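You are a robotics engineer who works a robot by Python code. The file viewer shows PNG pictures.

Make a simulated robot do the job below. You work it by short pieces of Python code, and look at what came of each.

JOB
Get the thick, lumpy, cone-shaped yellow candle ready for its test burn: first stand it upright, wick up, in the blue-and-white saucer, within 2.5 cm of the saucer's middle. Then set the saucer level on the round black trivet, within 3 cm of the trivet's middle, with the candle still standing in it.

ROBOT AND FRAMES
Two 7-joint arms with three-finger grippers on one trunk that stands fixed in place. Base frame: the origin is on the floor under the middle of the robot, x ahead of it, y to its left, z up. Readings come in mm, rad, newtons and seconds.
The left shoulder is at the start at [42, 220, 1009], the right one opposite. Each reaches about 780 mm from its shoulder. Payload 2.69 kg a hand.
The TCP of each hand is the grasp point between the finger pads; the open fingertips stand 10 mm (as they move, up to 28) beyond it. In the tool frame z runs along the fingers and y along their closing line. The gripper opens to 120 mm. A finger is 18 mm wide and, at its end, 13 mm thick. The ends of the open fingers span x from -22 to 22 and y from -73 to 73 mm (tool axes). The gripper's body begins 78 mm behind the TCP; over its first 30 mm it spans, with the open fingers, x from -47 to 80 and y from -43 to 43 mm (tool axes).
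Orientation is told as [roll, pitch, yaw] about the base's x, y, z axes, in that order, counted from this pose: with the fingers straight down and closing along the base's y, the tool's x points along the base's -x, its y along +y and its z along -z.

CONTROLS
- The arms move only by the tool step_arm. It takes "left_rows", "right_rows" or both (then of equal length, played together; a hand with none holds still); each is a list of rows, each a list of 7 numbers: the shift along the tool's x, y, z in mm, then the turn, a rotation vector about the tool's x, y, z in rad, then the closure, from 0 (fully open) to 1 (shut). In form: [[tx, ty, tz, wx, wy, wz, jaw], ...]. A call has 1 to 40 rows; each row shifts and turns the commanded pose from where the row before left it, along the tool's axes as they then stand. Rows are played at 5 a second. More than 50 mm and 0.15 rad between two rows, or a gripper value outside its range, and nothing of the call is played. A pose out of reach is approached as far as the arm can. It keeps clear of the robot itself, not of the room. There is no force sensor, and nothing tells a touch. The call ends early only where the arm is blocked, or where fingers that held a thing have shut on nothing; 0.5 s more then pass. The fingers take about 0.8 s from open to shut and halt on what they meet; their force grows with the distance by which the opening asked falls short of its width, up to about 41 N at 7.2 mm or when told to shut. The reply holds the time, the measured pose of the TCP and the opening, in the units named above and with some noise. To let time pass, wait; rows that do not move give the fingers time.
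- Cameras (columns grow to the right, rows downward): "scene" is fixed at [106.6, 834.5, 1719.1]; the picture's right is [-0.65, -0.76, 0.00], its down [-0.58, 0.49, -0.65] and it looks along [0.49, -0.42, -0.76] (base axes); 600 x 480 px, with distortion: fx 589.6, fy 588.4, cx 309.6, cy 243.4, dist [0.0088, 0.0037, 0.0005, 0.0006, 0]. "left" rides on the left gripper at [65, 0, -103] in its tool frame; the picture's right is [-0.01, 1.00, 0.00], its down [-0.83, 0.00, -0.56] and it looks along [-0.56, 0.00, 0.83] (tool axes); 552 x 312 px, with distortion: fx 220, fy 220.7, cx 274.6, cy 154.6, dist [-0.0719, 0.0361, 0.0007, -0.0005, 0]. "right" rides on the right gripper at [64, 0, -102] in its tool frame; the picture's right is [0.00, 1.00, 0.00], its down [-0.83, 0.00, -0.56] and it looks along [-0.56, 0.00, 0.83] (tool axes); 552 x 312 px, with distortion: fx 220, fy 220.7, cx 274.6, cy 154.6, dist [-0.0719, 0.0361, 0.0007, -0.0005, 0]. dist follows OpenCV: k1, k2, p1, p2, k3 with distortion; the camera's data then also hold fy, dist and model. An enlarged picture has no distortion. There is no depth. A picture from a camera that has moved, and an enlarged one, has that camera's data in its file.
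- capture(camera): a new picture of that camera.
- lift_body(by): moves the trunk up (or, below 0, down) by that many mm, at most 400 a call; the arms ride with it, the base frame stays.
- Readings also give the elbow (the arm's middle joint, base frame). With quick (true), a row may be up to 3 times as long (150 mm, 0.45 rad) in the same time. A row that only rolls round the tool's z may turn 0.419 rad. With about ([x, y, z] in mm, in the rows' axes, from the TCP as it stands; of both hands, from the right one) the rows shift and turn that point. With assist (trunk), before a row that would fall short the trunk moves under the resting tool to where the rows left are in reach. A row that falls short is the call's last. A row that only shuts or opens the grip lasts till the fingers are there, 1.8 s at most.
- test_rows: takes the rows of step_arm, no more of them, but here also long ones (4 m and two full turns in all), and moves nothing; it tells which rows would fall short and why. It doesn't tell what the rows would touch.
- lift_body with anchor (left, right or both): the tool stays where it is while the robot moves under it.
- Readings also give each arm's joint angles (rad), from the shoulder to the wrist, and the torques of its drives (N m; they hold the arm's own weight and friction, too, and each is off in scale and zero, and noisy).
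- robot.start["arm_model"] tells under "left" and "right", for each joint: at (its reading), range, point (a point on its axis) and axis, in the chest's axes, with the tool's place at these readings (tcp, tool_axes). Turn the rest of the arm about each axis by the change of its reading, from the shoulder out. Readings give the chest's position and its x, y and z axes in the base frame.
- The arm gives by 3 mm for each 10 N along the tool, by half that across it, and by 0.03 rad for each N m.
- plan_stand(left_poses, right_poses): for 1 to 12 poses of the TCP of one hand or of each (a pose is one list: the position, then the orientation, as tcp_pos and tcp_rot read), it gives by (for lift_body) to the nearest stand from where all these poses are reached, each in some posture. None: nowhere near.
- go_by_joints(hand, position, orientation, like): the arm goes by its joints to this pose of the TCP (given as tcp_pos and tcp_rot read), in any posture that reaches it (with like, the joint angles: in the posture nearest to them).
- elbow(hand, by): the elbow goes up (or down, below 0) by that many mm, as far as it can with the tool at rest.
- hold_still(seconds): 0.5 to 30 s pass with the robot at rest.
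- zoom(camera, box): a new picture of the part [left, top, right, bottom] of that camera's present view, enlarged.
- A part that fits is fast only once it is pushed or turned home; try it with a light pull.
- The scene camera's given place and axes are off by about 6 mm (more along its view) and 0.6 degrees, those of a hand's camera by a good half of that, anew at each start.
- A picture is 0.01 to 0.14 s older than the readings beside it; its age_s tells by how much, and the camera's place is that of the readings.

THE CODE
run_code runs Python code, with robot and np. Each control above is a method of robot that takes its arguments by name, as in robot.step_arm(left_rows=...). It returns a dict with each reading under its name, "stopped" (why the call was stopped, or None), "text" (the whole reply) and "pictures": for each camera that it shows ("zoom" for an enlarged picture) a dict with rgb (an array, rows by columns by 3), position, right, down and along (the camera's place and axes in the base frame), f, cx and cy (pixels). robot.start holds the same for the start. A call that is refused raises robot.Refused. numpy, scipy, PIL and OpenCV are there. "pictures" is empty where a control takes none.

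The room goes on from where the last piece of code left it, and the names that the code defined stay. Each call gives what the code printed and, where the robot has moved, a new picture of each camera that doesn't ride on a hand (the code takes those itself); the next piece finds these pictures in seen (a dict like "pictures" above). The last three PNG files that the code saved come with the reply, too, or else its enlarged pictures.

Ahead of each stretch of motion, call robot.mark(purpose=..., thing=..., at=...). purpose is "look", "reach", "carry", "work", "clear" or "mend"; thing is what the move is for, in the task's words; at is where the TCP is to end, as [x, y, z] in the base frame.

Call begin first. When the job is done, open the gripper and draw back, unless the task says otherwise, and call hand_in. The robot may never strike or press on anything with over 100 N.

Request:
begin()

```text
The code runs in /workdir/runs/start0.
time: 0.0
left_tcp_pos: [324.7, 459.2, 1106.2]
left_tcp_rot: [0.004, -0.002, 0.0]
left_width: 119.9
left_joint angles: [2.96, -0.065, -1.311, 1.244, 0.571, -1.761, -1.143]
left_joint torques: [9.48, -4.69, -3.34, -5.12, 0.02, 0.06, -0.07]
left_elbow: [205.6, 227.6, 1252.8]
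right_tcp_pos: [280.7, 14.8, 1151.0]
right_tcp_rot: [0.002, 0.002, 0.0]
right_width: 119.8
right_joint angles: [2.96, 0.082, 1.538, 1.206, -0.607, -1.927, 1.293]
right_joint torques: [10.95, 3.65, 3.47, -4.26, 0.0, 0.14, 0.14]
right_elbow: [199.3, -214.8, 1256.4]
trunk travel left (down, up): [-377.0, 61.0]
chest position: [23.4, -0.8, 1016.3]
chest axes: [[0.9281, 0.0, -0.3722], [0.0, 1.0, 0.0], [0.3722, 0.0, 0.9281]]
at 0 s; pictures: scene
```

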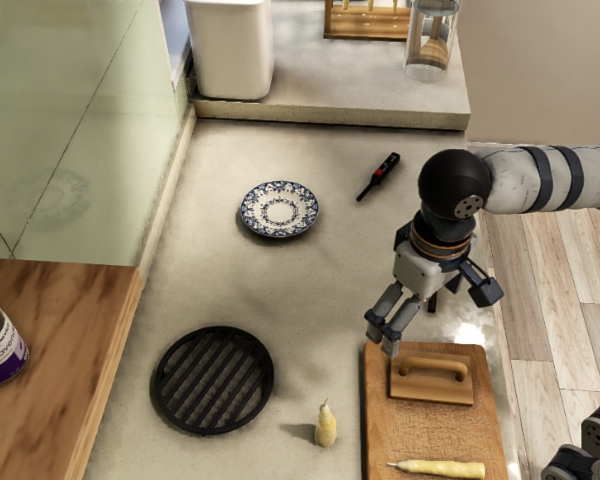

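```python
from PIL import Image
import cv2
print(robot.start.keys())
print(robot.start['arm_model'])
def save(p,name,scale=1):
    im=Image.fromarray(np.asarray(p['rgb']).astype(np.uint8))
    if scale!=1: im=im.resize((im.width*scale,im.height*scale),Image.LANCZOS)
    im.save(name)
S0=robot.capture(camera='scene')['pictures']['scene']
L0=robot.capture(camera='left')['pictures']['left']
R0=robot.capture(camera='right')['pictures']['right']
for p in (S0,L0,R0): print({k:v for k,v in p.items() if k!='rgb'})
save(S0,'s0.png',2);save(L0,'l0.png',2);save(R0,'r0.png',2)
```

```text
dict_keys(['stopped', 'text', 'time', 'left_tcp_pos', 'left_tcp_rot', 'left_width', 'left_joint angles', 'left_joint torques', 'left_elbow', 'right_tcp_pos', 'right_tcp_rot', 'right_width', 'right_joint angles', 'right_joint torques', 'right_elbow', 'trunk travel left (down, up)', 'chest position', 'chest axes', 'pictures', 'arm_model'])
{'left': {'at': [2.96008, -0.06458, -1.31161, 1.24529, 0.57107, -1.76086, -1.14319], 'range': [[-1.15192, 2.96706], [-0.40143, 2.56563], [-2.56563, 2.56563], [0.03491, 2.51327], [-2.86234, 2.86234], [-2.00713, 2.00713], [-3.00197, 3.00197]], 'point': [[20.0, 154.2, 0.0], [20.0, 220.2, 0.0], [35.7, 214.6, 85.7], [79.9, 228.7, 286.2], [108.8, 295.1, 340.7], [165.0, 458.3, 400.7], [185.5, 458.4, 349.6]], 'axis': [[0.0, -1.0, 0.0], [-0.9836, 0.0, 0.1806], [-0.1802, 0.0646, -0.9815], [-0.9477, 0.2558, 0.1909], [-0.3072, -0.8932, -0.3283], [0.8441, -0.415, 0.3394], [-0.3734, -0.0009, 0.9277]], 'slides': [False, False, False, False, False, False, False], 'tcp': [247.3, 458.5, 196.2], 'tool_axes': [[-0.9277, 0.0005, -0.3734], [0.0001, 1.0, 0.001], [0.3734, 0.0009, -0.9277]]}, 'right': {'at': [2.96008, 0.08151, 1.53781, 1.20672, -0.60825, -1.92615, 1.29416], 'range': [[-1.15192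, 2.96706], [-0.40143, 2.56563], [-2.56563, 2.56563], [0.03491, 2.51327], [-2.86234, 2.86234], [-2.00713, 2.00713], [-3.00197, 3.00197]], 'point': [[20.0, -154.2, 0.0], [20.0, -220.2, 0.0], [35.7, -227.3, 85.6], [73.8, -215.7, 287.6], [87.3, -150.3, 348.7], [107.1, 14.5, 425.2], [127.6, 14.5, 374.1]], 'axis': [[0.0, -1.0, 0.0], [0.9836, 0.0, -0.1806], [0.18, -0.0813, 0.9803], [-0.9825, 0.0329, 0.1831], [0.1082, 0.9019, 0.4183], [0.8929, -0.2731, 0.358], [0.3722, 0.0, -0.9282]], 'slides': [False, False, False, False, False, False, False], 'tcp': [189.1, 14.5, 220.6], 'tool_axes': [[-0.9282, 0.0, -0.3722], [0.0, 1.0, 0.0], [0.3722, 0.0, -0.9282]]}}
{'position': array([ 106.6,  834.5, 1719.1]), 'right': array([-0.6521, -0.7581,  0.    ]), 'down': array([-0.5753,  0.4949, -0.6512]), 'along': array([ 0.4937, -0.4247, -0.7589]), 'f': 589.6, 'cx': 309.6, 'cy': 243.4, 'fy': 588.4, 'dist': array([0.0088, 0.0037, 0.0005, 0.0006, 0.    ]), 'model': 'radial', 'age_s': 0.033}
{'position': array([ 259.6,  459.6, 1210.3]), 'right': array([5.5e-03, 1.0e+00, 3.0e-04]), 'down': array([ 0.8305, -0.0047,  0.557 ]), 'along': array([ 0.557 , -0.0029, -0.8305]), 'f': 220.0, 'cx': 274.6, 'cy': 154.6, 'fy': 220.7, 'dist': array([-0.0719,  0.0361,  0.0007, -0.0005,  0.    ]), 'model': 'radial', 'age_s': 0.024}
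{'position': array([ 215.9,   12.8, 1252.2]), 'right': array([-4.6e-03,  1.0e+00,  2.0e-04]), 'down': array([0.8309, 0.0038, 0.5563]), 'along': array([ 0.5563,  0.0026, -0.831 ]), 'f': 220.0, 'cx': 274.6, 'cy': 154.6, 'fy': 220.7, 'dist': array([-0.0719,  0.0361,  0.0007, -0.0005,  0.    ]), 'model': 'radial', 'age_s': 0.035}
at 0 s; pictures: s0.png, l0.png, r0.png
```

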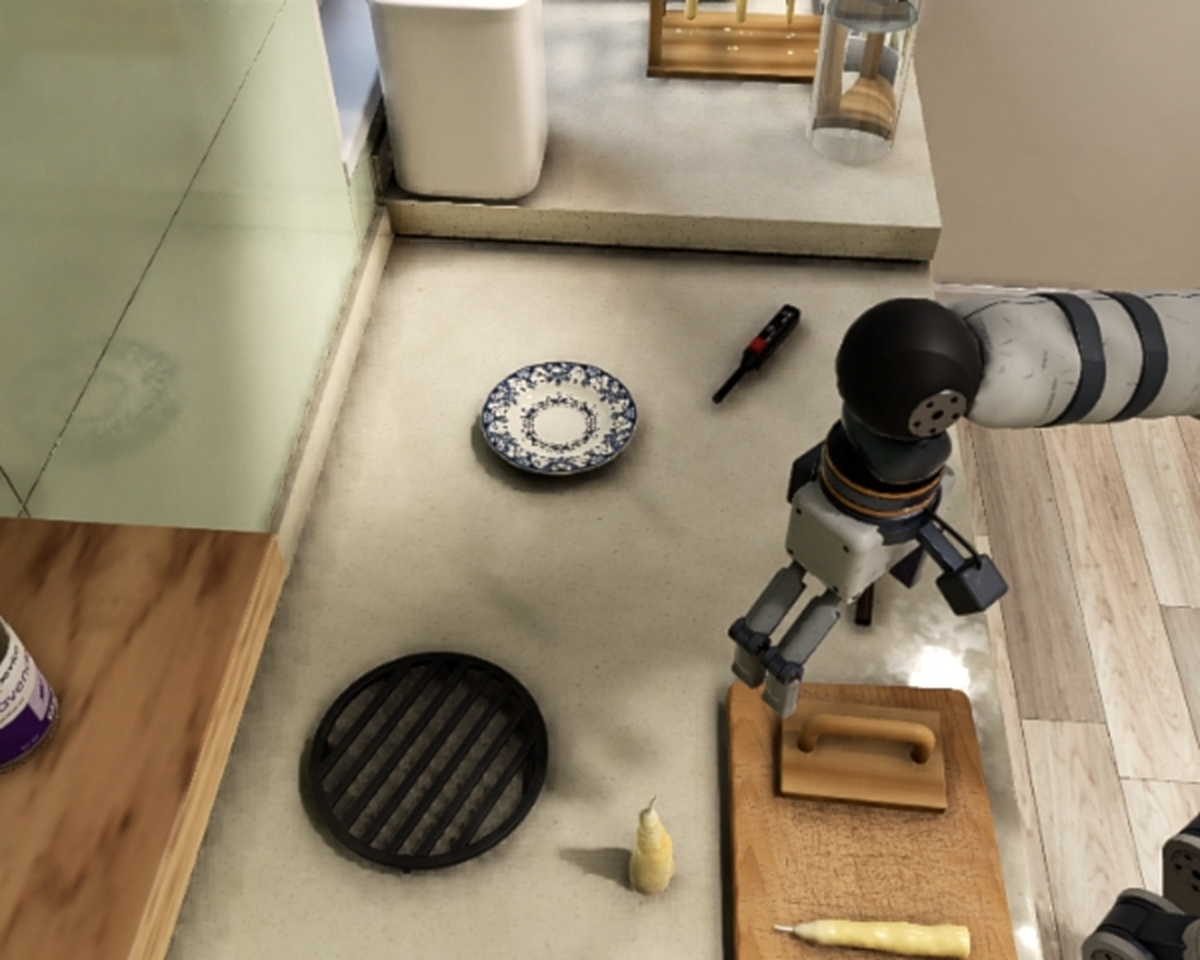

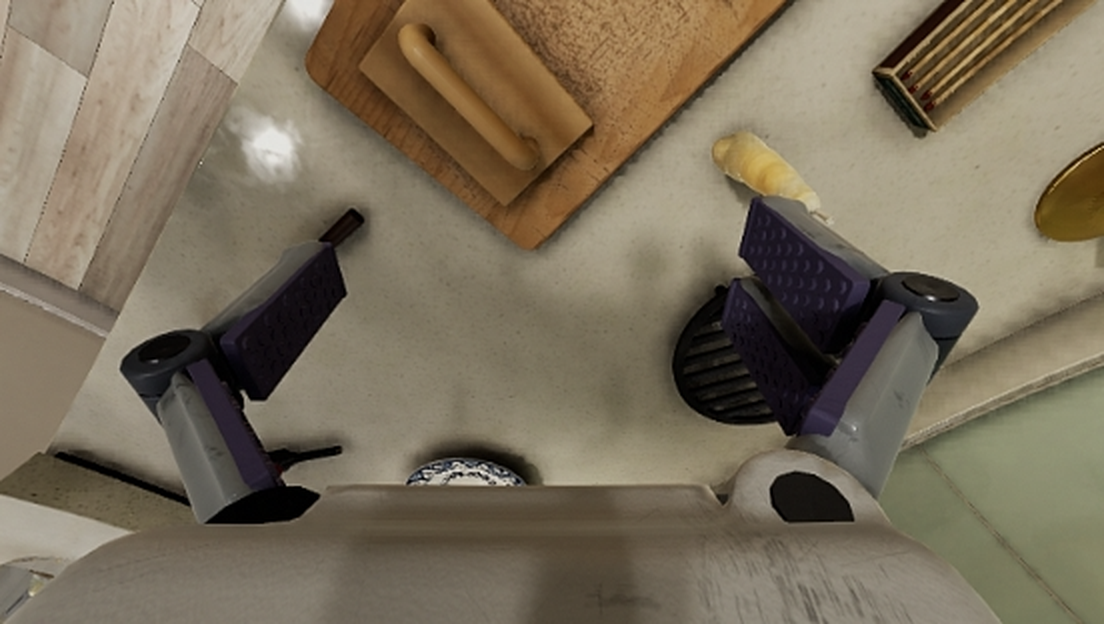

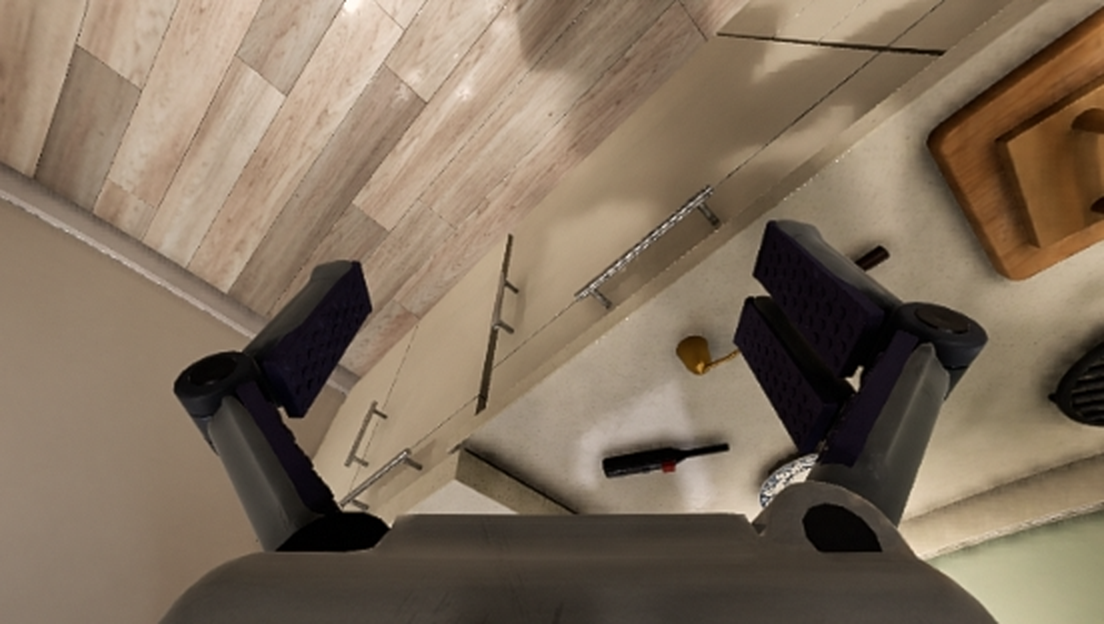

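```python
def Z(cam,box):
    return robot.zoom(camera=cam,box=box)['pictures']['zoom']
zc=Z('scene',[280,385,370,457]); zs=Z('scene',[230,168,330,248]); zt=Z('scene',[140,316,290,446])
for p in (zc,zs,zt): print(p['rgb'].shape,{k:v for k,v in p.items() if k!='rgb'})
save(zc,'zc.png');save(zs,'zs.png');save(zt,'zt.png')
```

```text
(479, 600, 3) {'position': array([ 106.6,  834.5, 1719.1]), 'right': array([-0.6521, -0.7581,  0.    ]), 'down': array([-0.5753,  0.4949, -0.6512]), 'along': array([ 0.4937, -0.4247, -0.7589]), 'f': 3922.1, 'cx': 197.8, 'cy': -942.8, 'age_s': 0.033}
(479, 600, 3) {'position': array([ 106.6,  834.5, 1719.1]), 'right': array([-0.6521, -0.7581,  0.    ]), 'down': array([-0.5753,  0.4949, -0.6512]), 'along': array([ 0.4937, -0.4247, -0.7589]), 'f': 3519.4, 'cx': 476.6, 'cy': 451.1, 'age_s': 0.033}
(479, 600, 3) {'position': array([ 106.6,  834.5, 1719.1]), 'right': array([-0.6521, -0.7581,  0.    ]), 'down': array([-0.5753,  0.4949, -0.6512]), 'along': array([ 0.4937, -0.4247, -0.7589]), 'f': 2170.9, 'cx': 648.1, 'cy': -267.8, 'age_s': 0.033}
at 0 s; pictures: zc.png, zs.png, zt.png
```

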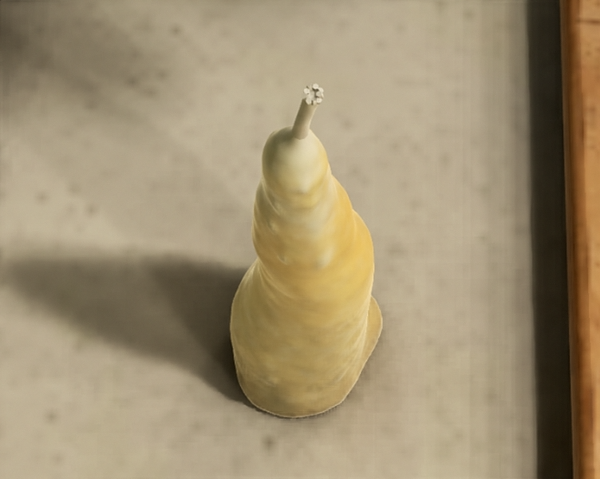

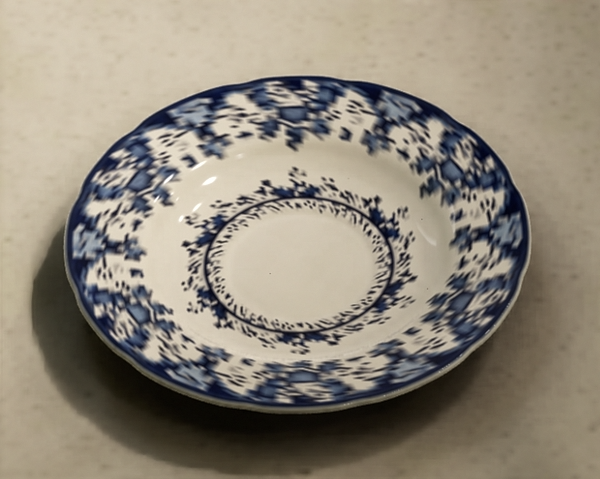

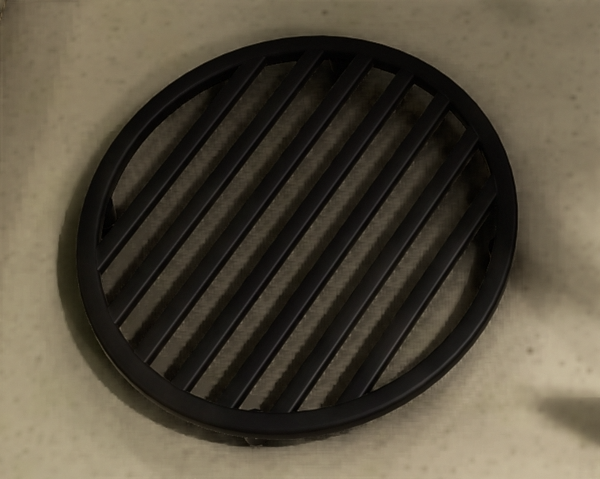

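```python
lc=Z('left',[340,55,430,125]); ls=Z('left',[190,205,290,255]); lt=Z('left',[320,130,420,225])
for p in (lc,ls,lt): print(p['rgb'].shape,{k:v for k,v in p.items() if k!='rgb'})
save(lc,'lc.png');save(ls,'ls.png');save(lt,'lt.png')
```

```text
(315, 552, 3) {'position': array([ 259.6,  459.6, 1210.3]), 'right': array([5.5e-03, 1.0e+00, 3.0e-04]), 'down': array([ 0.8305, -0.0047,  0.557 ]), 'along': array([ 0.557 , -0.0029, -0.8305]), 'f': 944.6, 'cx': -211.5, 'cy': 442.2, 'age_s': 0.024}
(315, 552, 3) {'position': array([ 259.6,  459.6, 1210.3]), 'right': array([5.5e-03, 1.0e+00, 3.0e-04]), 'down': array([ 0.8305, -0.0047,  0.557 ]), 'along': array([ 0.557 , -0.0029, -0.8305]), 'f': 1190.4, 'cx': 467.3, 'cy': -255.5, 'age_s': 0.024}
(315, 552, 3) {'position': array([ 259.6,  459.6, 1210.3]), 'right': array([5.5e-03, 1.0e+00, 3.0e-04]), 'down': array([ 0.8305, -0.0047,  0.557 ]), 'along': array([ 0.557 , -0.0029, -0.8305]), 'f': 709.7, 'cx': -39.4, 'cy': 81.3, 'age_s': 0.024}
at 0 s; pictures: lc.png, ls.png, lt.png
```

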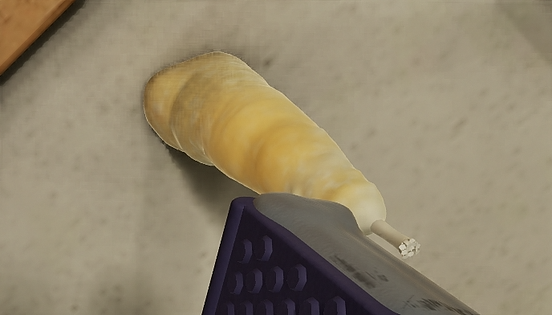

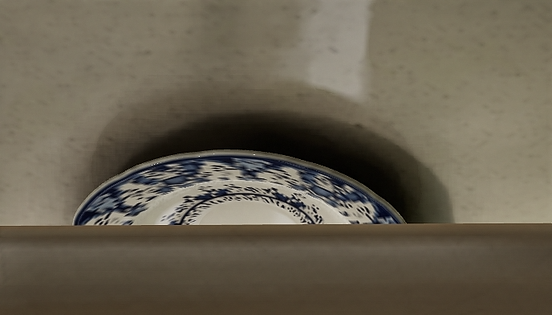

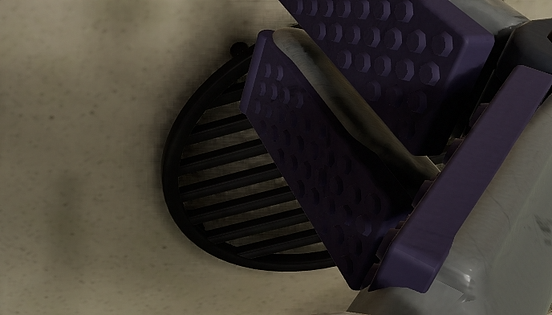

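```python
def ray(p,u,v):
    fy=p.get('fy',p['f'])
    if 'dist' in p and p['dist'] is not None:
        K=np.array([[p['f'],0,p['cx']],[0,fy,p['cy']],[0,0,1.]])
        x,y=cv2.undistortPoints(np.array([[[u,v]]],float),K,np.array(p['dist'],float))[0,0]
    else:
        x=(u-p['cx'])/p['f'];y=(v-p['cy'])/fy
    d=x*np.array(p['right'])+y*np.array(p['down'])+np.array(p['along'])
    return np.array(p['position'],float),d/np.linalg.norm(d)
def proj(p,P):
    P=np.atleast_2d(P)-np.array(p['position'])
    c=np.stack([P@np.array(p['right']),P@np.array(p['down']),P@np.array(p['along'])],1)
    fy=p.get('fy',p['f'])
    K=np.array([[p['f'],0,p['cx']],[0,fy,p['cy']],[0,0,1.]])
    d=np.array(p['dist'],float) if 'dist' in p else np.zeros(5)
    return cv2.projectPoints(c,np.zeros(3),np.zeros(3),K,d)[0][:,0]
def onz(p,u,v,z):
    o,d=ray(p,u,v);return o+d*(z-o[2])/d[2]
def tri(*obs):
    A=np.zeros((3,3));b=np.zeros(3);rs=[ray(*o) for o in obs]
    for o,d in rs:
        M=np.eye(3)-np.outer(d,d);A+=M;b+=M@o
    X=np.linalg.solve(A,b)
    return X.round(1),[round(float(np.linalg.norm(np.cross(X-o,d))),1) for o,d in rs]
np.set_printoptions(suppress=True,precision=3)
print('wick tip',tri((zc,314,94),(lc,409,247)))
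print('wick base',tri((zc,299,135),(lc,374,226)))
print('lighter tip',tri((S0,358,200),(L0,170,225),(R0,363.5,223.5)))
print('lighter tip',tri((S0,358,200),(L0,170,225)))
print('snuffer end',tri((S0,431.5,311),(L0,179,107),(R0,442,126)))
print('board corner',tri((S0,365,343),(L0,265,123),(R0,506,138)))
print('float corner',tri((S0,390,396),(L0,296,63)))
print('float corner',tri((S0,470,355),(L0,180,34),(R0,499,71)))
rs=Z('right',[360,205,440,265]); save(rs,'rs.png')
za=Z('scene',[340,310,520,480]); save(za,'za.png')
zb=Z('scene',[150,0,480,200]); save(zb,'zb.png')
```

```text
wick tip (array([ 345.3,  596. , 1014.7]), [4.9, 4.9])
wick base (array([347. , 597.9, 997.2]), [4.7, 4.7])
lighter tip (array([654.3, 232.3, 903.2]), [6.0, 6.1, 2.6])
lighter tip (array([677.2, 213.7, 879.9]), [2.3, 2.3])
snuffer end (array([387.3, 318. , 900.9]), [7.0, 6.9, 0.7])
board corner (array([412.5, 447.1, 903.8]), [8.2, 5.9, 3.4])
float corner (array([322.9, 487.6, 915. ]), [5.5, 5.5])
float corner (array([287.7, 348.2, 920.8]), [6.8, 6.0, 1.1])
at 0 s; pictures: rs.png, za.png, zb.png
```

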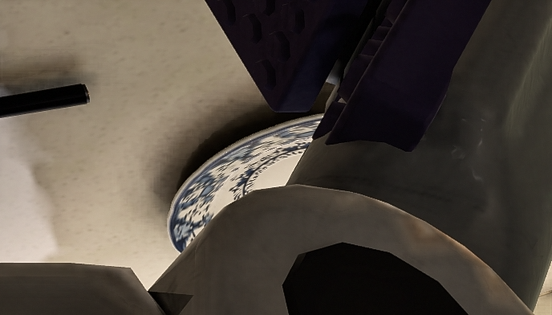

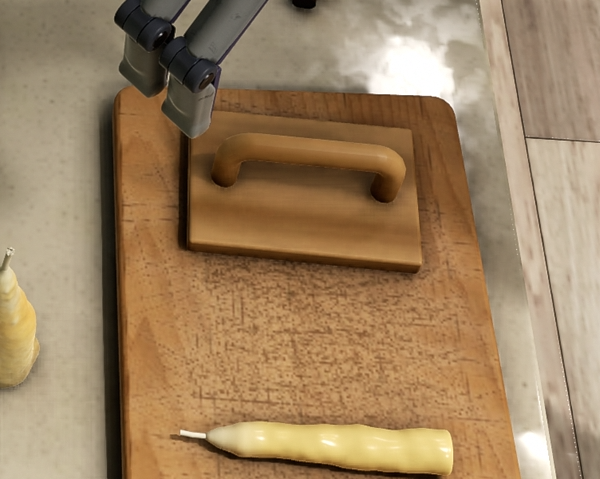

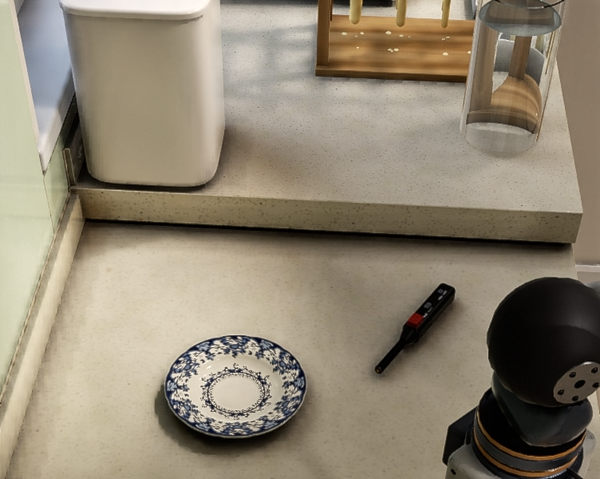

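```python
def circ(P):
    P=np.array(P)[:,:2];A=np.c_[2*P,np.ones(len(P))];s=np.linalg.lstsq(A,(P**2).sum(1),rcond=None)[0]
    r=np.sqrt(s[2]+s[0]**2+s[1]**2);return s[:2].round(1),round(r,1),(np.linalg.norm(P-s[:2],axis=1)-r).round(1)
for z in (885,895):
    print(z)
    print('candle base',[onz(zc,*q,z).round() for q in [(238,380),(260,408),(295,417),(340,402),(365,365),(382,322)]])
    print('candle base L',[onz(lc,*q,z).round() for q in [(145,100),(155,78),(185,62),(218,52),(160,138)]])
    print('saucer',circ([onz(zs,*q,z+22) for q in [(65,240),(100,160),(180,101),(300,76),(420,101),(500,163),(531,240),(500,325),(420,383),(300,412),(180,392),(100,330)]]))
    print('ring',circ([onz(zs,*q,z+5) for q in [(205,265),(300,197),(393,262),(300,333)]]))
    print('trivet',circ([onz(zt,*q,z+18) for q in [(78,250),(120,130),(200,66),(320,37),(420,62),(490,125),(518,220),(490,315),(400,398),(260,432),(150,392),(95,320)]]))
print('wall', [onz(S0,*q,895).round() for q in [(196,120),(143,290),(88,470)]])
print('front', [onz(S0,*q,895).round() for q in [(466,135),(495,320),(522,470)]])
print('step', [onz(S0,*q,895).round() for q in [(197,119),(465,130)]])
for z in (1100,1200,1300,1400): print('shelf',[onz(S0,*q,z).round() for q in [(0,259),(137,267),(68,478)]])
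zd=Z('scene',[0,200,300,480]); save(zd,'zd.png')
ld=Z('left',[380,0,552,160]); save(ld,'ld.png')
le=Z('left',[380,130,552,312]); save(le,'le.png')
```

```text
885
candle base [array([356., 608., 885.]), array([349., 609., 885.]), array([342., 604., 885.]), array([338., 595., 885.]), array([341., 585., 885.]), array([346., 576., 885.])]
candle base L [array([341., 578., 885.]), array([334., 580., 885.]), array([329., 589., 885.]), array([326., 599., 885.]), array([354., 586., 885.])]
saucer (array([740.9, 364.5]), np.float64(74.4), array([ 0.2,  0.2,  0.8,  0.5, -0.7, -1.2,  0.4,  0.8, -0.1,  0.3,  0.3,
       -1.5]))
ring (array([744.5, 362. ]), np.float64(30.6), array([ 0., -0.,  0., -0.]))
trivet (array([529.2, 662.1]), np.float64(90.3), array([ 0.1,  1.6,  0.5, -0.4, -1.1, -0.7,  0.6,  1.1, -0.1,  0.2, -0.5,
       -1.4]))
895
candle base [array([353., 611., 895.]), array([346., 611., 895.]), array([339., 607., 895.]), array([335., 597., 895.]), array([338., 588., 895.]), array([343., 579., 895.])]
candle base L [array([338., 575., 895.]), array([332., 576., 895.]), array([327., 585., 895.]), array([324., 595., 895.]), array([351., 582., 895.])]
saucer (array([733.1, 370.3]), np.float64(73.5), array([ 0.2,  0.2,  0.7,  0.5, -0.7, -1.2,  0.4,  0.8, -0.1,  0.3,  0.3,
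       -1.5]))
ring (array([736.8, 367.7]), np.float64(30.2), array([ 0., -0.,  0., -0.]))
trivet (array([524.1, 664.2]), np.float64(89.2), array([ 0.1,  1.5,  0.5, -0.4, -1.1, -0.7,  0.6,  1. , -0.1,  0.2, -0.5,
       -1.3]))
wall [array([1086.,  328.,  895.]), array([750., 660., 895.]), array([529., 875., 895.])]
front [array([657., -90., 895.]), array([316., 250., 895.]), array([138., 420., 895.])]
step [array([1088.,  324.,  895.]), array([ 670., -102.,  895.])]
shelf [array([ 761.,  823., 1100.]), array([ 628.,  690., 1100.]), array([ 430.,  884., 1100.])]
shelf [array([ 655.,  825., 1200.]), array([ 544.,  713., 1200.]), array([ 378.,  876., 1200.])]
shelf [array([ 550.,  827., 1300.]), array([ 460.,  737., 1300.]), array([ 326.,  868., 1300.])]
shelf [array([ 444.,  829., 1400.]), array([ 376.,  760., 1400.]), array([ 273.,  860., 1400.])]
at 0 s; pictures: zd.png, ld.png, le.png
```

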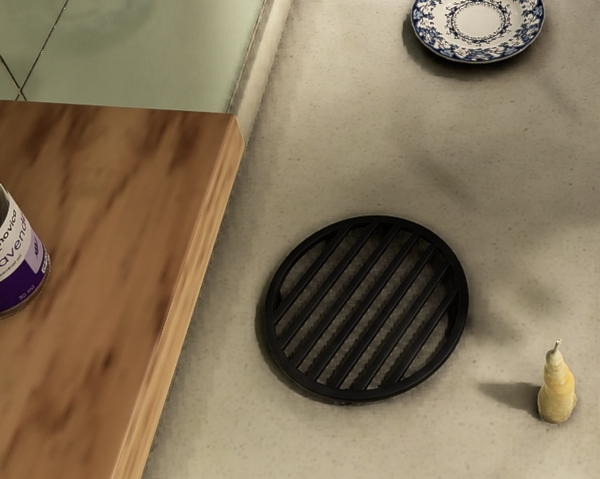

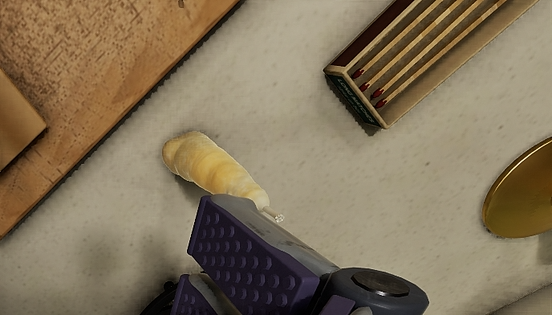

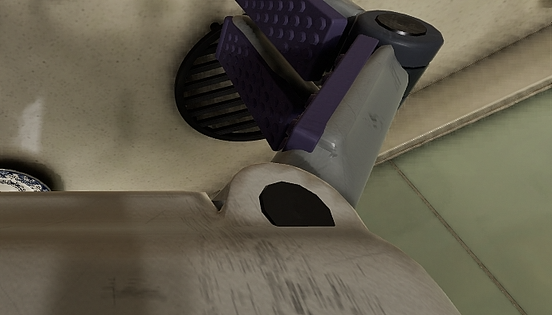

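```python
from scipy.spatial.transform import Rotation as Rot, Slerp
from scipy.optimize import least_squares
R00=np.array([[-1,0,0],[0,1,0],[0,0,-1.]]).T
def rpy2R(r): return Rot.from_euler('xyz',r).as_matrix()@R00
def R2rpy(R): return Rot.from_matrix(R@R00.T).as_euler('xyz')
AM=robot.start['arm_model']['left']
def fk(q,st=None):
    st=st or robot.start
    C=np.array(st['chest axes']).T;c=np.array(st['chest position'])
    R=np.eye(3);t=np.zeros(3);pts=[]
    for i in range(7):
        a=np.array(AM['axis'][i]);a=a/np.linalg.norm(a);p=np.array(AM['point'][i])
        pts.append(R@p+t)
        Ri=Rot.from_rotvec(a*(q[i]-AM['at'][i])).as_matrix()
        t=R@(p-Ri@p)+t;R=R@Ri
    tcp=R@np.array(AM['tcp'])+t;T=R@np.array(AM['tool_axes']).T
    return C@tcp+c,C@T,np.array(pts)@C.T+c
q0=np.array(robot.start['left_joint angles'])
print(fk(q0))
def toolR(az,dip,roll=0):
    # az: azimuth of fingers, dip below horizontal; roll 0: camera on top
    az,dip,roll=np.radians([az,dip,roll])
    z=np.array([np.cos(az)*np.cos(dip),np.sin(az)*np.cos(dip),-np.sin(dip)])
    x=np.array([np.cos(az)*np.sin(dip),np.sin(az)*np.sin(dip),np.cos(dip)])
    y=np.cross(z,x)
    return np.c_[x,y,z]@Rot.from_rotvec([0,0,roll]).as_matrix()
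lo,hi=np.array(AM['range']).T
def ik(P,R,qi,w=0.5,st=None):
    def f(q):
        p,T,_=fk(q,st);return np.r_[p-P,300*Rot.from_matrix(T@R.T).as_rotvec(),w*(q-qi)]
    s=least_squares(f,np.clip(qi,lo+1e-3,hi-1e-3),bounds=(lo,hi));return s.x,np.linalg.norm(s.fun[:6])
for dip in (15,25,35,45,60,90):
  for roll in (0,180):
    ps=[list(np.r_[343,592,940,R2rpy(toolR(55,dip,roll))]),list(np.r_[737,364,955,R2rpy(toolR(12,dip,roll))])]
    r=robot.plan_stand(left_poses=[[float(v) for v in p] for p in ps]);print(dip,roll,r['text'][:200].replace('\n',' | '))
```

```text
(array([ 326.311,  457.534, 1106.601]), array([[-1.   ,  0.002,  0.001],
       [ 0.002,  1.   ,  0.002],
       [-0.001,  0.002, -1.   ]]), array([[  41.962,  153.4  , 1008.856],
       [  41.962,  219.4  , 1008.856],
       [  88.435,  213.763, 1082.545],
       [ 204.114,  227.773, 1252.164],
       [ 251.307,  294.063, 1292.07 ],
       [ 326.023,  457.119, 1327.029],
       [ 326.035,  457.273, 1271.974]]))
15 0 by: -100.0
15 180 by: -100.0
25 0 by: 0.0
25 180 by: 0.0
35 0 by: 0.0
35 180 by: 0.0
45 0 by: None
45 180 by: None
60 0 by: None
60 180 by: None
90 0 by: None
90 180 by: None
at 0 s; pictures: scene
```

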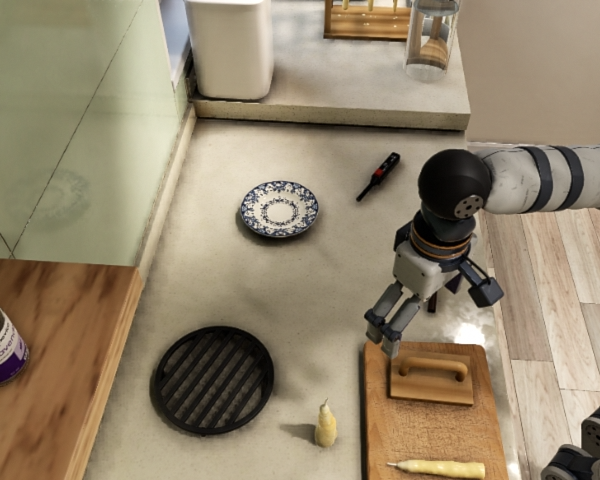

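```python
def rows_from(poses,P0,R0_):
    # poses: list of (P,R,jaw) -> relative rows
    out=[];P=np.array(P0,float);R=R0_
    for p,r,j in poses:
        t=R.T@(np.array(p)-P);w=Rot.from_matrix(R.T@r).as_rotvec()
        out.append([float(v) for v in (*t,*w,j)]);P=np.array(p,float);R=r
    return out
def lin(P0,R0_,P1,R1,n,j0=0,j1=0):
    w=Rot.from_matrix(R0_.T@R1).as_rotvec()
    return [(np.array(P0)+(np.array(P1)-P0)*s,R0_@Rot.from_rotvec(w*s).as_matrix(),j0+(j1-j0)*s) for s in np.linspace(0,1,n+1)[1:]]
Pc=np.array(robot.start['left_tcp_pos']);Rc=rpy2R(robot.start['left_tcp_rot'])
def track(poses,q,show=3):
    for i,(p,r,j) in enumerate(poses):
        q,e=ik(p,r,q)
        if i%show==show-1 or i==len(poses)-1:
            pts=fk(q)[2];print(i,q.round(2),round(e,1),'el',pts[3].round(),'wr',pts[5].round())
    return q
for az in (30,55,80):
  for roll1 in (0,180,360):
    # start is dip 90, with roll such that it matches
    r0=np.degrees(Rot.from_matrix(toolR(az,90,0).T@Rc).as_rotvec()[2])%360
    ps=[(Pc+(np.array([343,592,945])-Pc)*s,toolR(az,90-60*s,r0+(roll1-r0)*s),0) for s in np.linspace(0,1,31)[1:]]
    print('az',az,'roll',round(r0),roll1);track(ps,q0,10)
    print(robot.test_rows(left_rows=rows_from(ps,Pc,Rc))['text'][:500])
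```

```text
az 30 roll 210 0
9 [ 2.83 -0.17 -1.53  1.68  0.99 -1.4  -0.31] 0.0 el [ 229.  199. 1232.] wr [ 266.  466. 1260.]
19 [ 2.76 -0.12 -1.52  2.01  1.53 -1.16  0.43] 0.0 el [ 245.  213. 1219.] wr [ 214.  477. 1168.]
29 [ 2.86  0.16 -1.27  2.17  2.15 -1.08  0.94] 0.0 el [ 222.  293. 1227.] wr [ 178.  497. 1055.]
every row is in reach
az 30 roll 210 180
9 [ 2.97 -0.15 -1.38  1.68  0.85 -1.28 -1.26] 0.0 el [ 201.  203. 1254.] wr [ 266.  466. 1260.]
19 [ 2.97 -0.09 -1.35  2.01  1.39 -0.94 -1.64] 0.0 el [ 202.  221. 1254.] wr [ 214.  477. 1168.]
29 [ 2.92  0.18 -1.24  2.17  2.15 -1.02 -2.25] 0.0 el [ 209.  298. 1236.] wr [ 178.  497. 1055.]
every row is in reach
az 30 roll 210 360
9 [ 2.97 -0.15 -1.38  1.68  0.85 -1.28 -2.31] 0.0 el [ 201.  203. 1254.] wr [ 266.  466. 1260.]
19 [ 2.97 -0.08 -1.16  1.71  0.88 -0.83 -3.  ] 87.6 el [ 206.  222. 1251.] wr [ 303.  469. 1202.]
29 [ 2.84  0.15 -1.28  2.17 -0.98  1.1  -2.19] 0.0 el [ 227.  291. 1224.] wr [ 178.  496. 1055.]
left hand would fall short: row 16, 17, 18, 19, 20, 21, 22, 23, 24, 25, 26, 27, 28, 29, 30 (row 16: joint 1, 7 at its end (1 is at the shoulder); short by 5.0 mm and 0.052 rad; another posture of the arm reaches the last pose; with assist the robot looks for a place from which the rows are in reach)
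az 55 roll 235 0
9 [ 2.73 -0.24 -1.59  1.68  0.97 -1.37 -0.14] 0.0 el [ 247.  178. 1213.] wr [ 288.  442. 1260.]
19 [ 2.55 -0.29 -1.61  2.05  1.52 -1.04  0.82] 0.0 el [ 279.  162. 1170.] wr [ 256.  432. 1168.]
29 [ 2.5  -0.19 -1.34  2.25  2.43 -0.86  1.46] 0.0 el [ 295.  191. 1154.] wr [ 234.  436. 1055.]
every row is in reach
az 55 roll 235 180
9 [ 2.91 -0.22 -1.38  1.68  0.78 -1.23 -1.06] 0.0 el [ 213.  182. 1243.] wr [ 288.  442. 1260.]
19 [ 2.91 -0.25 -1.27  2.05  1.26 -0.67 -1.19] 0.0 el [ 216.  174. 1240.] wr [ 256.  432. 1168.]
29 [ 2.62 -0.15 -1.24  2.25  2.47 -0.77 -1.83] 0.0 el [ 277.  201. 1182.] wr [ 233.  436. 1055.]
every row is in reach
az 55 roll 235 360
9 [ 2.97 -0.21 -1.31  1.68  0.72 -1.19 -2.06] 0.0 el [ 201.  186. 1252.] wr [ 288.  442. 1260.]
19 [ 2.97 -0.23 -1.17  1.97  0.99 -0.6  -3.  ] 20.5 el [ 204.  180. 1249.] wr [ 277.  430. 1176.]
29 [ 2.71 -0.12 -1.18  2.25 -0.62  0.71 -1.95] 0.0 el [ 261.  210. 1202.] wr [ 234.  436. 1055.]
left hand would fall short: row 19, 20, 21, 22, 23, 24, 25, 26, 27, 28, 29, 30 (row 19: joint 1, 7 at its end (1 is at the shoulder); short by 3.0 mm and 0.035 rad; another posture of the arm reaches the last pose; with assist the robot looks for a place from which the rows are in reach)
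az 80 roll 260 0
9 [ 2.63 -0.26 -1.64  1.62  0.91 -1.41  0.06] 0.0 el [ 265.  173. 1192.] wr [ 318.  429. 1260.]
19 [ 2.28 -0.35 -1.79  1.93  1.34 -1.08  1.34] 0.0 el [ 307.  145. 1106.] wr [ 312.  408. 1168.]
29 [ 2.05 -0.39 -1.64  2.1   1.9  -0.65  2.6 ] 0.0 el [ 320.  134. 1038.] wr [ 310.  404. 1055.]
every row is in reach
az 80 roll 260 180
9 [ 2.8  -0.25 -1.43  1.62  0.73 -1.28 -0.86] 0.0 el [ 236.  174. 1223.] wr [ 318.  429. 1260.]
19 [ 2.6  -0.37 -1.44  1.93  1.05 -0.78 -0.6 ] 0.0 el [ 269.  142. 1177.] wr [ 312.  408. 1168.]
29 [ 2.36 -0.37 -1.34  2.1   1.94 -0.36 -0.76] 0.0 el [ 303.  140. 1114.] wr [ 310.  404. 1055.]
every row is in reach
az 80 roll 260 360
9 [ 2.97 -0.21 -1.22  1.62  0.52 -1.18 -1.76] 0.0 el [ 203.  185. 1250.] wr [ 318.  429. 1260.]
19 [ 2.95 -0.25 -1.06  1.93  0.44 -0.52 -2.24] 0.0 el [ 209.  170. 1244.] wr [ 312.  408. 1168.]
29 [ 2.7  -0.23 -1.    2.1   0.29  0.1  -2.46] 0.0 el [ 264.  177. 1195.] wr [ 310.  404. 1055.]
every row is in reach
at 0 s; pictures: scene
```

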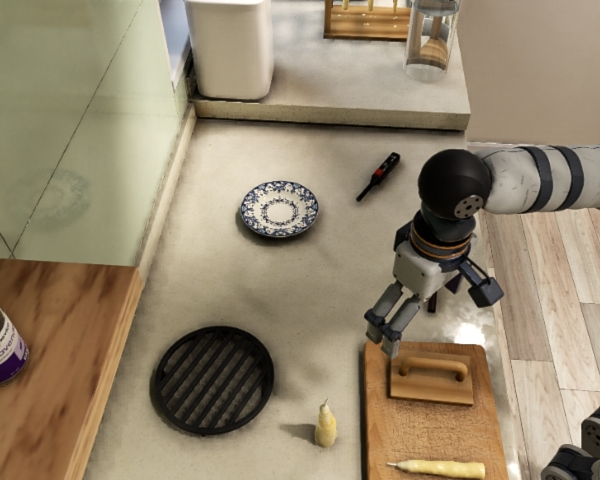

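```python
print('thin candle',[onz(za,*q,918).round() for q in [(180,433),(208,436),(450,452)]])
print('float',[onz(za,*q,918).round() for q in [(188,243),(420,265),(412,130)]])
print('handle',tri((za,232,150),(L0,262,78)),tri((za,392,160),(L0,205,18)))
def seq(keys,n=5):
    out=[]
    for a,b in zip(keys[:-1],keys[1:]):
        a=np.array(a,float);b=np.array(b,float)
        for s in np.linspace(0,1,n+1)[1:]:
            k=a+(b-a)*s;out.append((k[:3],toolR(*k[3:6]),0))
    return out
for azs in (-10,0,10):
    keys=[(*Pc,0,90,180),(305,550,1000,50,35,180),(338,587,945,50,35,180),(380,570,1020,40,35,180),(731,366,950,azs,35,180),(650,366,1000,azs,33,180),(655,366,920,azs,28,90),(470,620,960,35,28,90)]
    ps=seq(keys)
    print(azs);track(ps,q0,5)
    print(robot.test_rows(left_rows=rows_from(ps,Pc,Rc))['text'][:500])
zg=Z('scene',[350,200,520,365]); save(zg,'zg.png',2)
lf=Z('left',[50,100,200,270]); save(lf,'lf.png',2)
lg=Z('left',[345,85,500,260]); save(lg,'lg.png',2)
```

```text
thin candle [array([261., 563., 918.]), array([251., 554., 918.]), array([170., 472., 918.])]
float [array([327., 489., 918.]), array([241., 408., 918.]), array([294., 349., 918.])]
handle (array([335.6, 444.7, 942.4]), [6.4, 6.4]) (array([270.8, 399.1, 974. ]), [7.3, 7.3])
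-10
4 [ 2.77 -0.29 -1.46  2.35  1.97 -0.87 -1.61] 0.0 el [ 240.  162. 1216.] wr [ 189.  412. 1126.]
9 [ 2.6  -0.13 -1.34  2.23  2.23 -0.89 -1.7 ] 0.0 el [ 279.  208. 1179.] wr [ 222.  449. 1071.]
14 [ 2.75 -0.19 -1.41  2.06  1.89 -0.91 -1.52] 0.0 el [ 250.  192. 1213.] wr [ 242.  454. 1146.]
19 [ 2.24  0.03 -1.11  0.7   1.87 -0.93 -1.14] 0.0 el [ 324.  255. 1079.] wr [ 553.  397. 1076.]
24 [ 2.51 -0.18 -1.09  1.33  1.96 -1.11 -1.48] 0.0 el [ 296.  192. 1151.] wr [ 468.  398. 1120.]
29 [ 2.53 -0.04 -0.73  1.44  2.11 -0.91 -0.36] 0.0 el [ 298.  227. 1150.] wr [ 463.  400. 1024.]
34 [ 2.71  0.12 -1.06  1.77  2.27 -0.71 -0.35] 0.0 el [ 260.  278. 1195.] wr [ 311.  508. 1064.]
every row is in reach
0
4 [ 2.77 -0.29 -1.46  2.35  1.97 -0.87 -1.61] 0.0 el [ 240.  162. 1216.] wr [ 189.  412. 1126.]
9 [ 2.6  -0.13 -1.34  2.23  2.23 -0.89 -1.7 ] 0.0 el [ 279.  208. 1179.] wr [ 222.  449. 1071.]
14 [ 2.75 -0.19 -1.41  2.06  1.89 -0.91 -1.52] 0.0 el [ 250.  192. 1213.] wr [ 242.  454. 1146.]
19 [ 2.26 -0.09 -1.12  0.85  1.84 -0.81 -1.03] 0.0 el [ 324.  219. 1087.] wr [ 550.  366. 1076.]
24 [ 2.51 -0.29 -1.11  1.42  1.98 -0.97 -1.36] 0.0 el [ 291.  161. 1150.] wr [ 465.  366. 1120.]
29 [ 2.56 -0.12 -0.69  1.53  2.25 -0.74 -0.37] 0.0 el [ 293.  202. 1158.] wr [ 460.  366. 1024.]
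34 [ 2.73  0.13 -1.04  1.77  2.27 -0.69 -0.38] 0.0 el [ 255.  282. 1200.] wr [ 311.  508. 1064.]
every row is in reach
10
4 [ 2.77 -0.29 -1.46  2.35  1.97 -0.87 -1.61] 0.0 el [ 240.  162. 1216.] wr [ 189.  412. 1126.]
9 [ 2.6  -0.13 -1.34  2.23  2.23 -0.89 -1.7 ] 0.0 el [ 279.  208. 1179.] wr [ 222.  449. 1071.]
14 [ 2.75 -0.19 -1.41  2.06  1.89 -0.91 -1.52] 0.0 el [ 250.  192. 1213.] wr [ 242.  454. 1146.]
19 [ 2.26 -0.18 -1.16  0.91  1.75 -0.69 -0.79] 0.0 el [ 323.  193. 1085.] wr [ 553.  335. 1076.]
24 [ 2.49 -0.39 -1.14  1.46  1.95 -0.83 -1.18] 0.0 el [ 288.  134. 1142.] wr [ 468.  334. 1120.]
29 [ 2.55 -0.24 -0.71  1.57  2.39 -0.59 -0.3 ] 0.0 el [ 292.  168. 1152.] wr [ 463.  332. 1024.]
34 [ 2.71  0.12 -1.06  1.77  2.27 -0.71 -0.35] 0.0 el [ 259.  279. 1196.] wr [ 311.  508. 1064.]
every row is in reach
at 0 s; pictures: scene, zg.png, lf.png, lg.png
```

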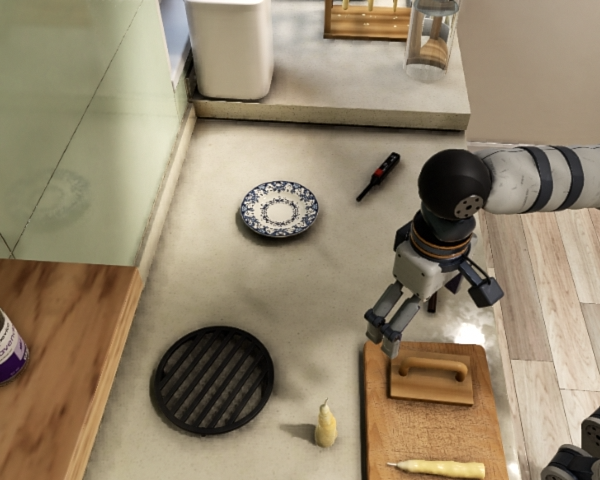

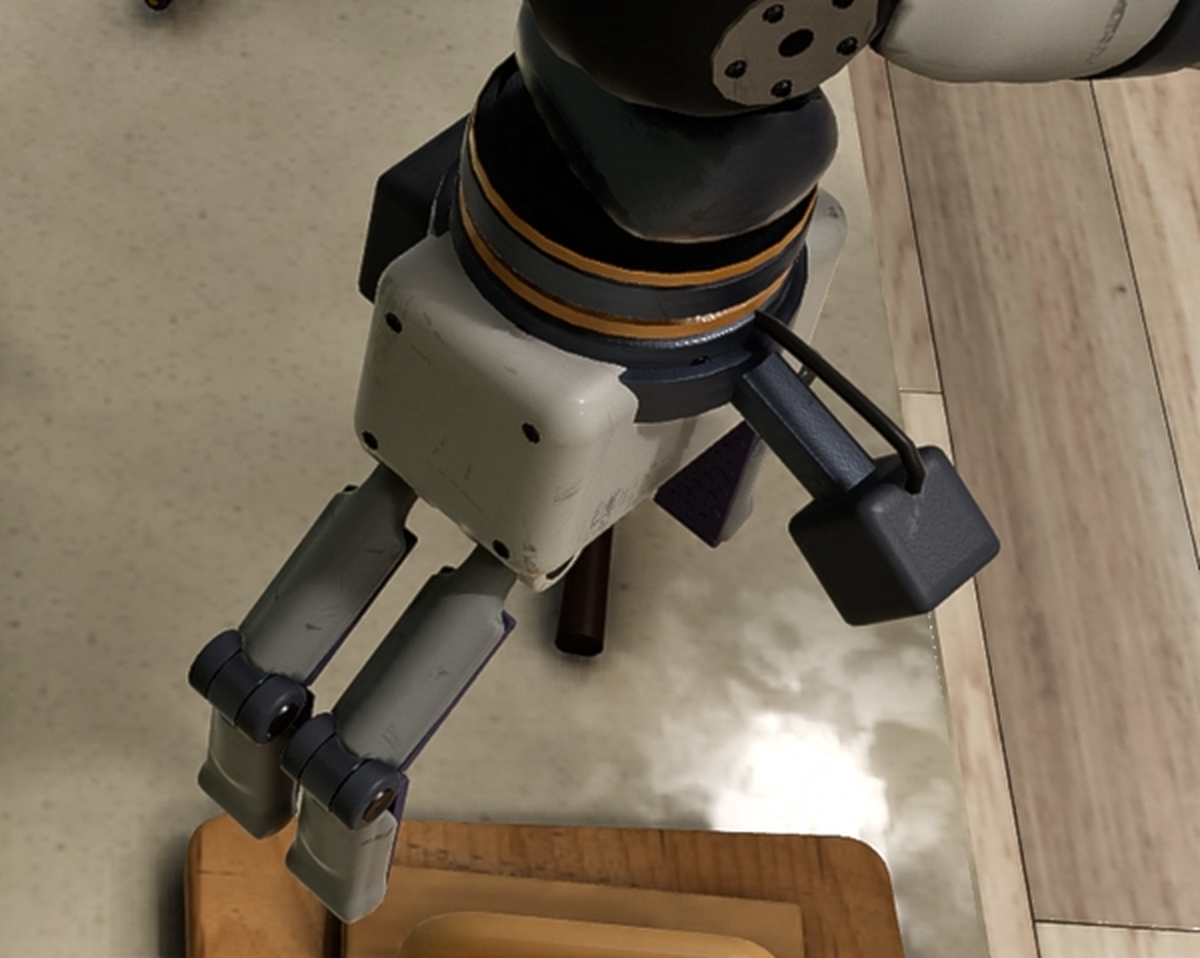

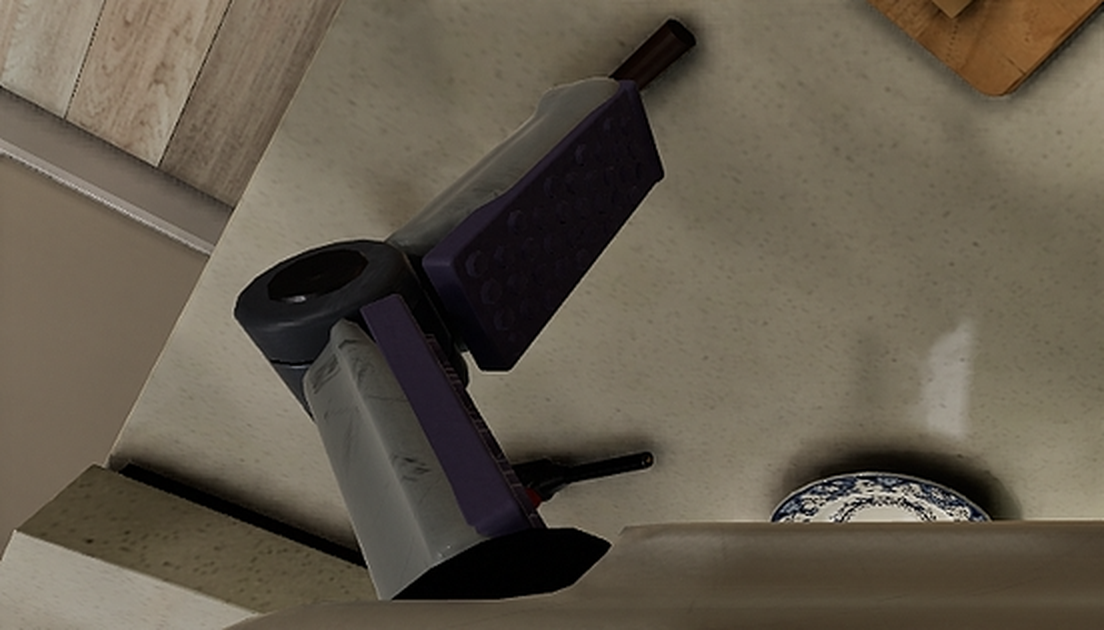

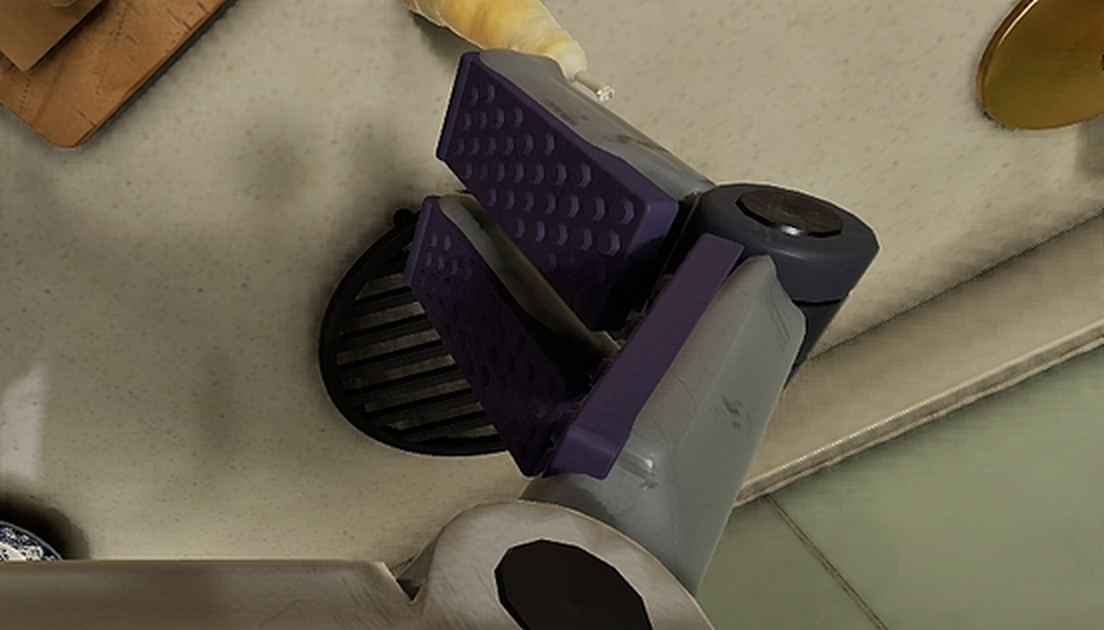

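```python
from scipy.interpolate import PchipInterpolator
state={'P':Pc.copy(),'R':Rc.copy(),'key':np.array([*Pc,0,90,180,0.])}
def ease(n):
    s=np.linspace(0,1,n+1)[1:];return 0.25*s+0.75*(0.5-0.5*np.cos(np.pi*s))
def bez(keys,n):
    K=np.array([state['key']]+[np.array(k,float) for k in keys]);out=[]
    for s in ease(n):
        B=K.copy()
        while len(B)>1:B=B[:-1]*(1-s)+B[1:]*s
        out.append(B[0])
    return out
def k2p(k): return (np.array(k[:3],float),toolR(*k[3:6]),float(np.clip(k[6],0,1)))
LOG=[]
def play(ks,dry=False):
    ps=[k2p(k) for k in ks];rows=rows_from(ps,state['P'],state['R'])
    a=np.array(rows);print('rows',len(rows),'max step',np.linalg.norm(a[:,:3],axis=1).max().round(1),np.linalg.norm(a[:,3:6],axis=1).max().round(3))
    t=robot.test_rows(left_rows=rows)['text']
    if dry or 'every row is in reach' not in t: print(t);return None
    r=robot.step_arm(left_rows=rows)
    state.update(P=ps[-1][0],R=ps[-1][1],key=np.array(ks[-1],float),last=r);LOG.append(r)
    print('stopped',r['stopped'],'t',r['time'],'pos',r['left_tcp_pos'],'err',(np.array(r['left_tcp_pos'])-state['P']).round(1),'roterr',Rot.from_matrix(rpy2R(r['left_tcp_rot'])@state['R'].T).as_rotvec().round(3),'w',r['left_width'])
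    print('q',r['left_joint angles'],'el',r['left_elbow'],'tq',r['left_joint torques'],'chest',r['chest position'])
    return r
robot.mark(purpose='reach',thing='cone-shaped yellow candle',at=[337,585,943])
r=play(bez([(310,530,1060,30,52,180,0.25),(300,546,988,47,35,180,0.4)],14))
L1=robot.capture(camera='left')['pictures']['left'];save(L1,'l1.png',2)
print({k:v for k,v in L1.items() if k!='rgb'})
```

```text
rows 14 max step 15.2 0.135
stopped None t 3.2 pos [300.5, 543.1, 987.8] err [ 0.5 -2.9 -0.2] roterr [-0.004  0.004 -0.004] w 72.8
q [2.525, -0.272, -1.634, 2.393, 2.028, -1.168, -1.602] el [284.3, 167.5, 1166.5] tq [8.49, -1.96, -5.36, -4.21, 1.06, 0.05, -0.08] chest [23.1, 0.2, 1018.7]
{'position': array([216.1, 456.8, 996.6]), 'right': array([-0.729,  0.684,  0.006]), 'down': array([0.023, 0.016, 1.   ]), 'along': array([ 0.684,  0.729, -0.027]), 'f': 220.0, 'cx': 274.6, 'cy': 154.6, 'fy': 220.7, 'dist': array([-0.072,  0.036,  0.001, -0.001,  0.   ]), 'model': 'radial', 'age_s': 0.033}
at 3 s; pictures: scene, l1.png
```

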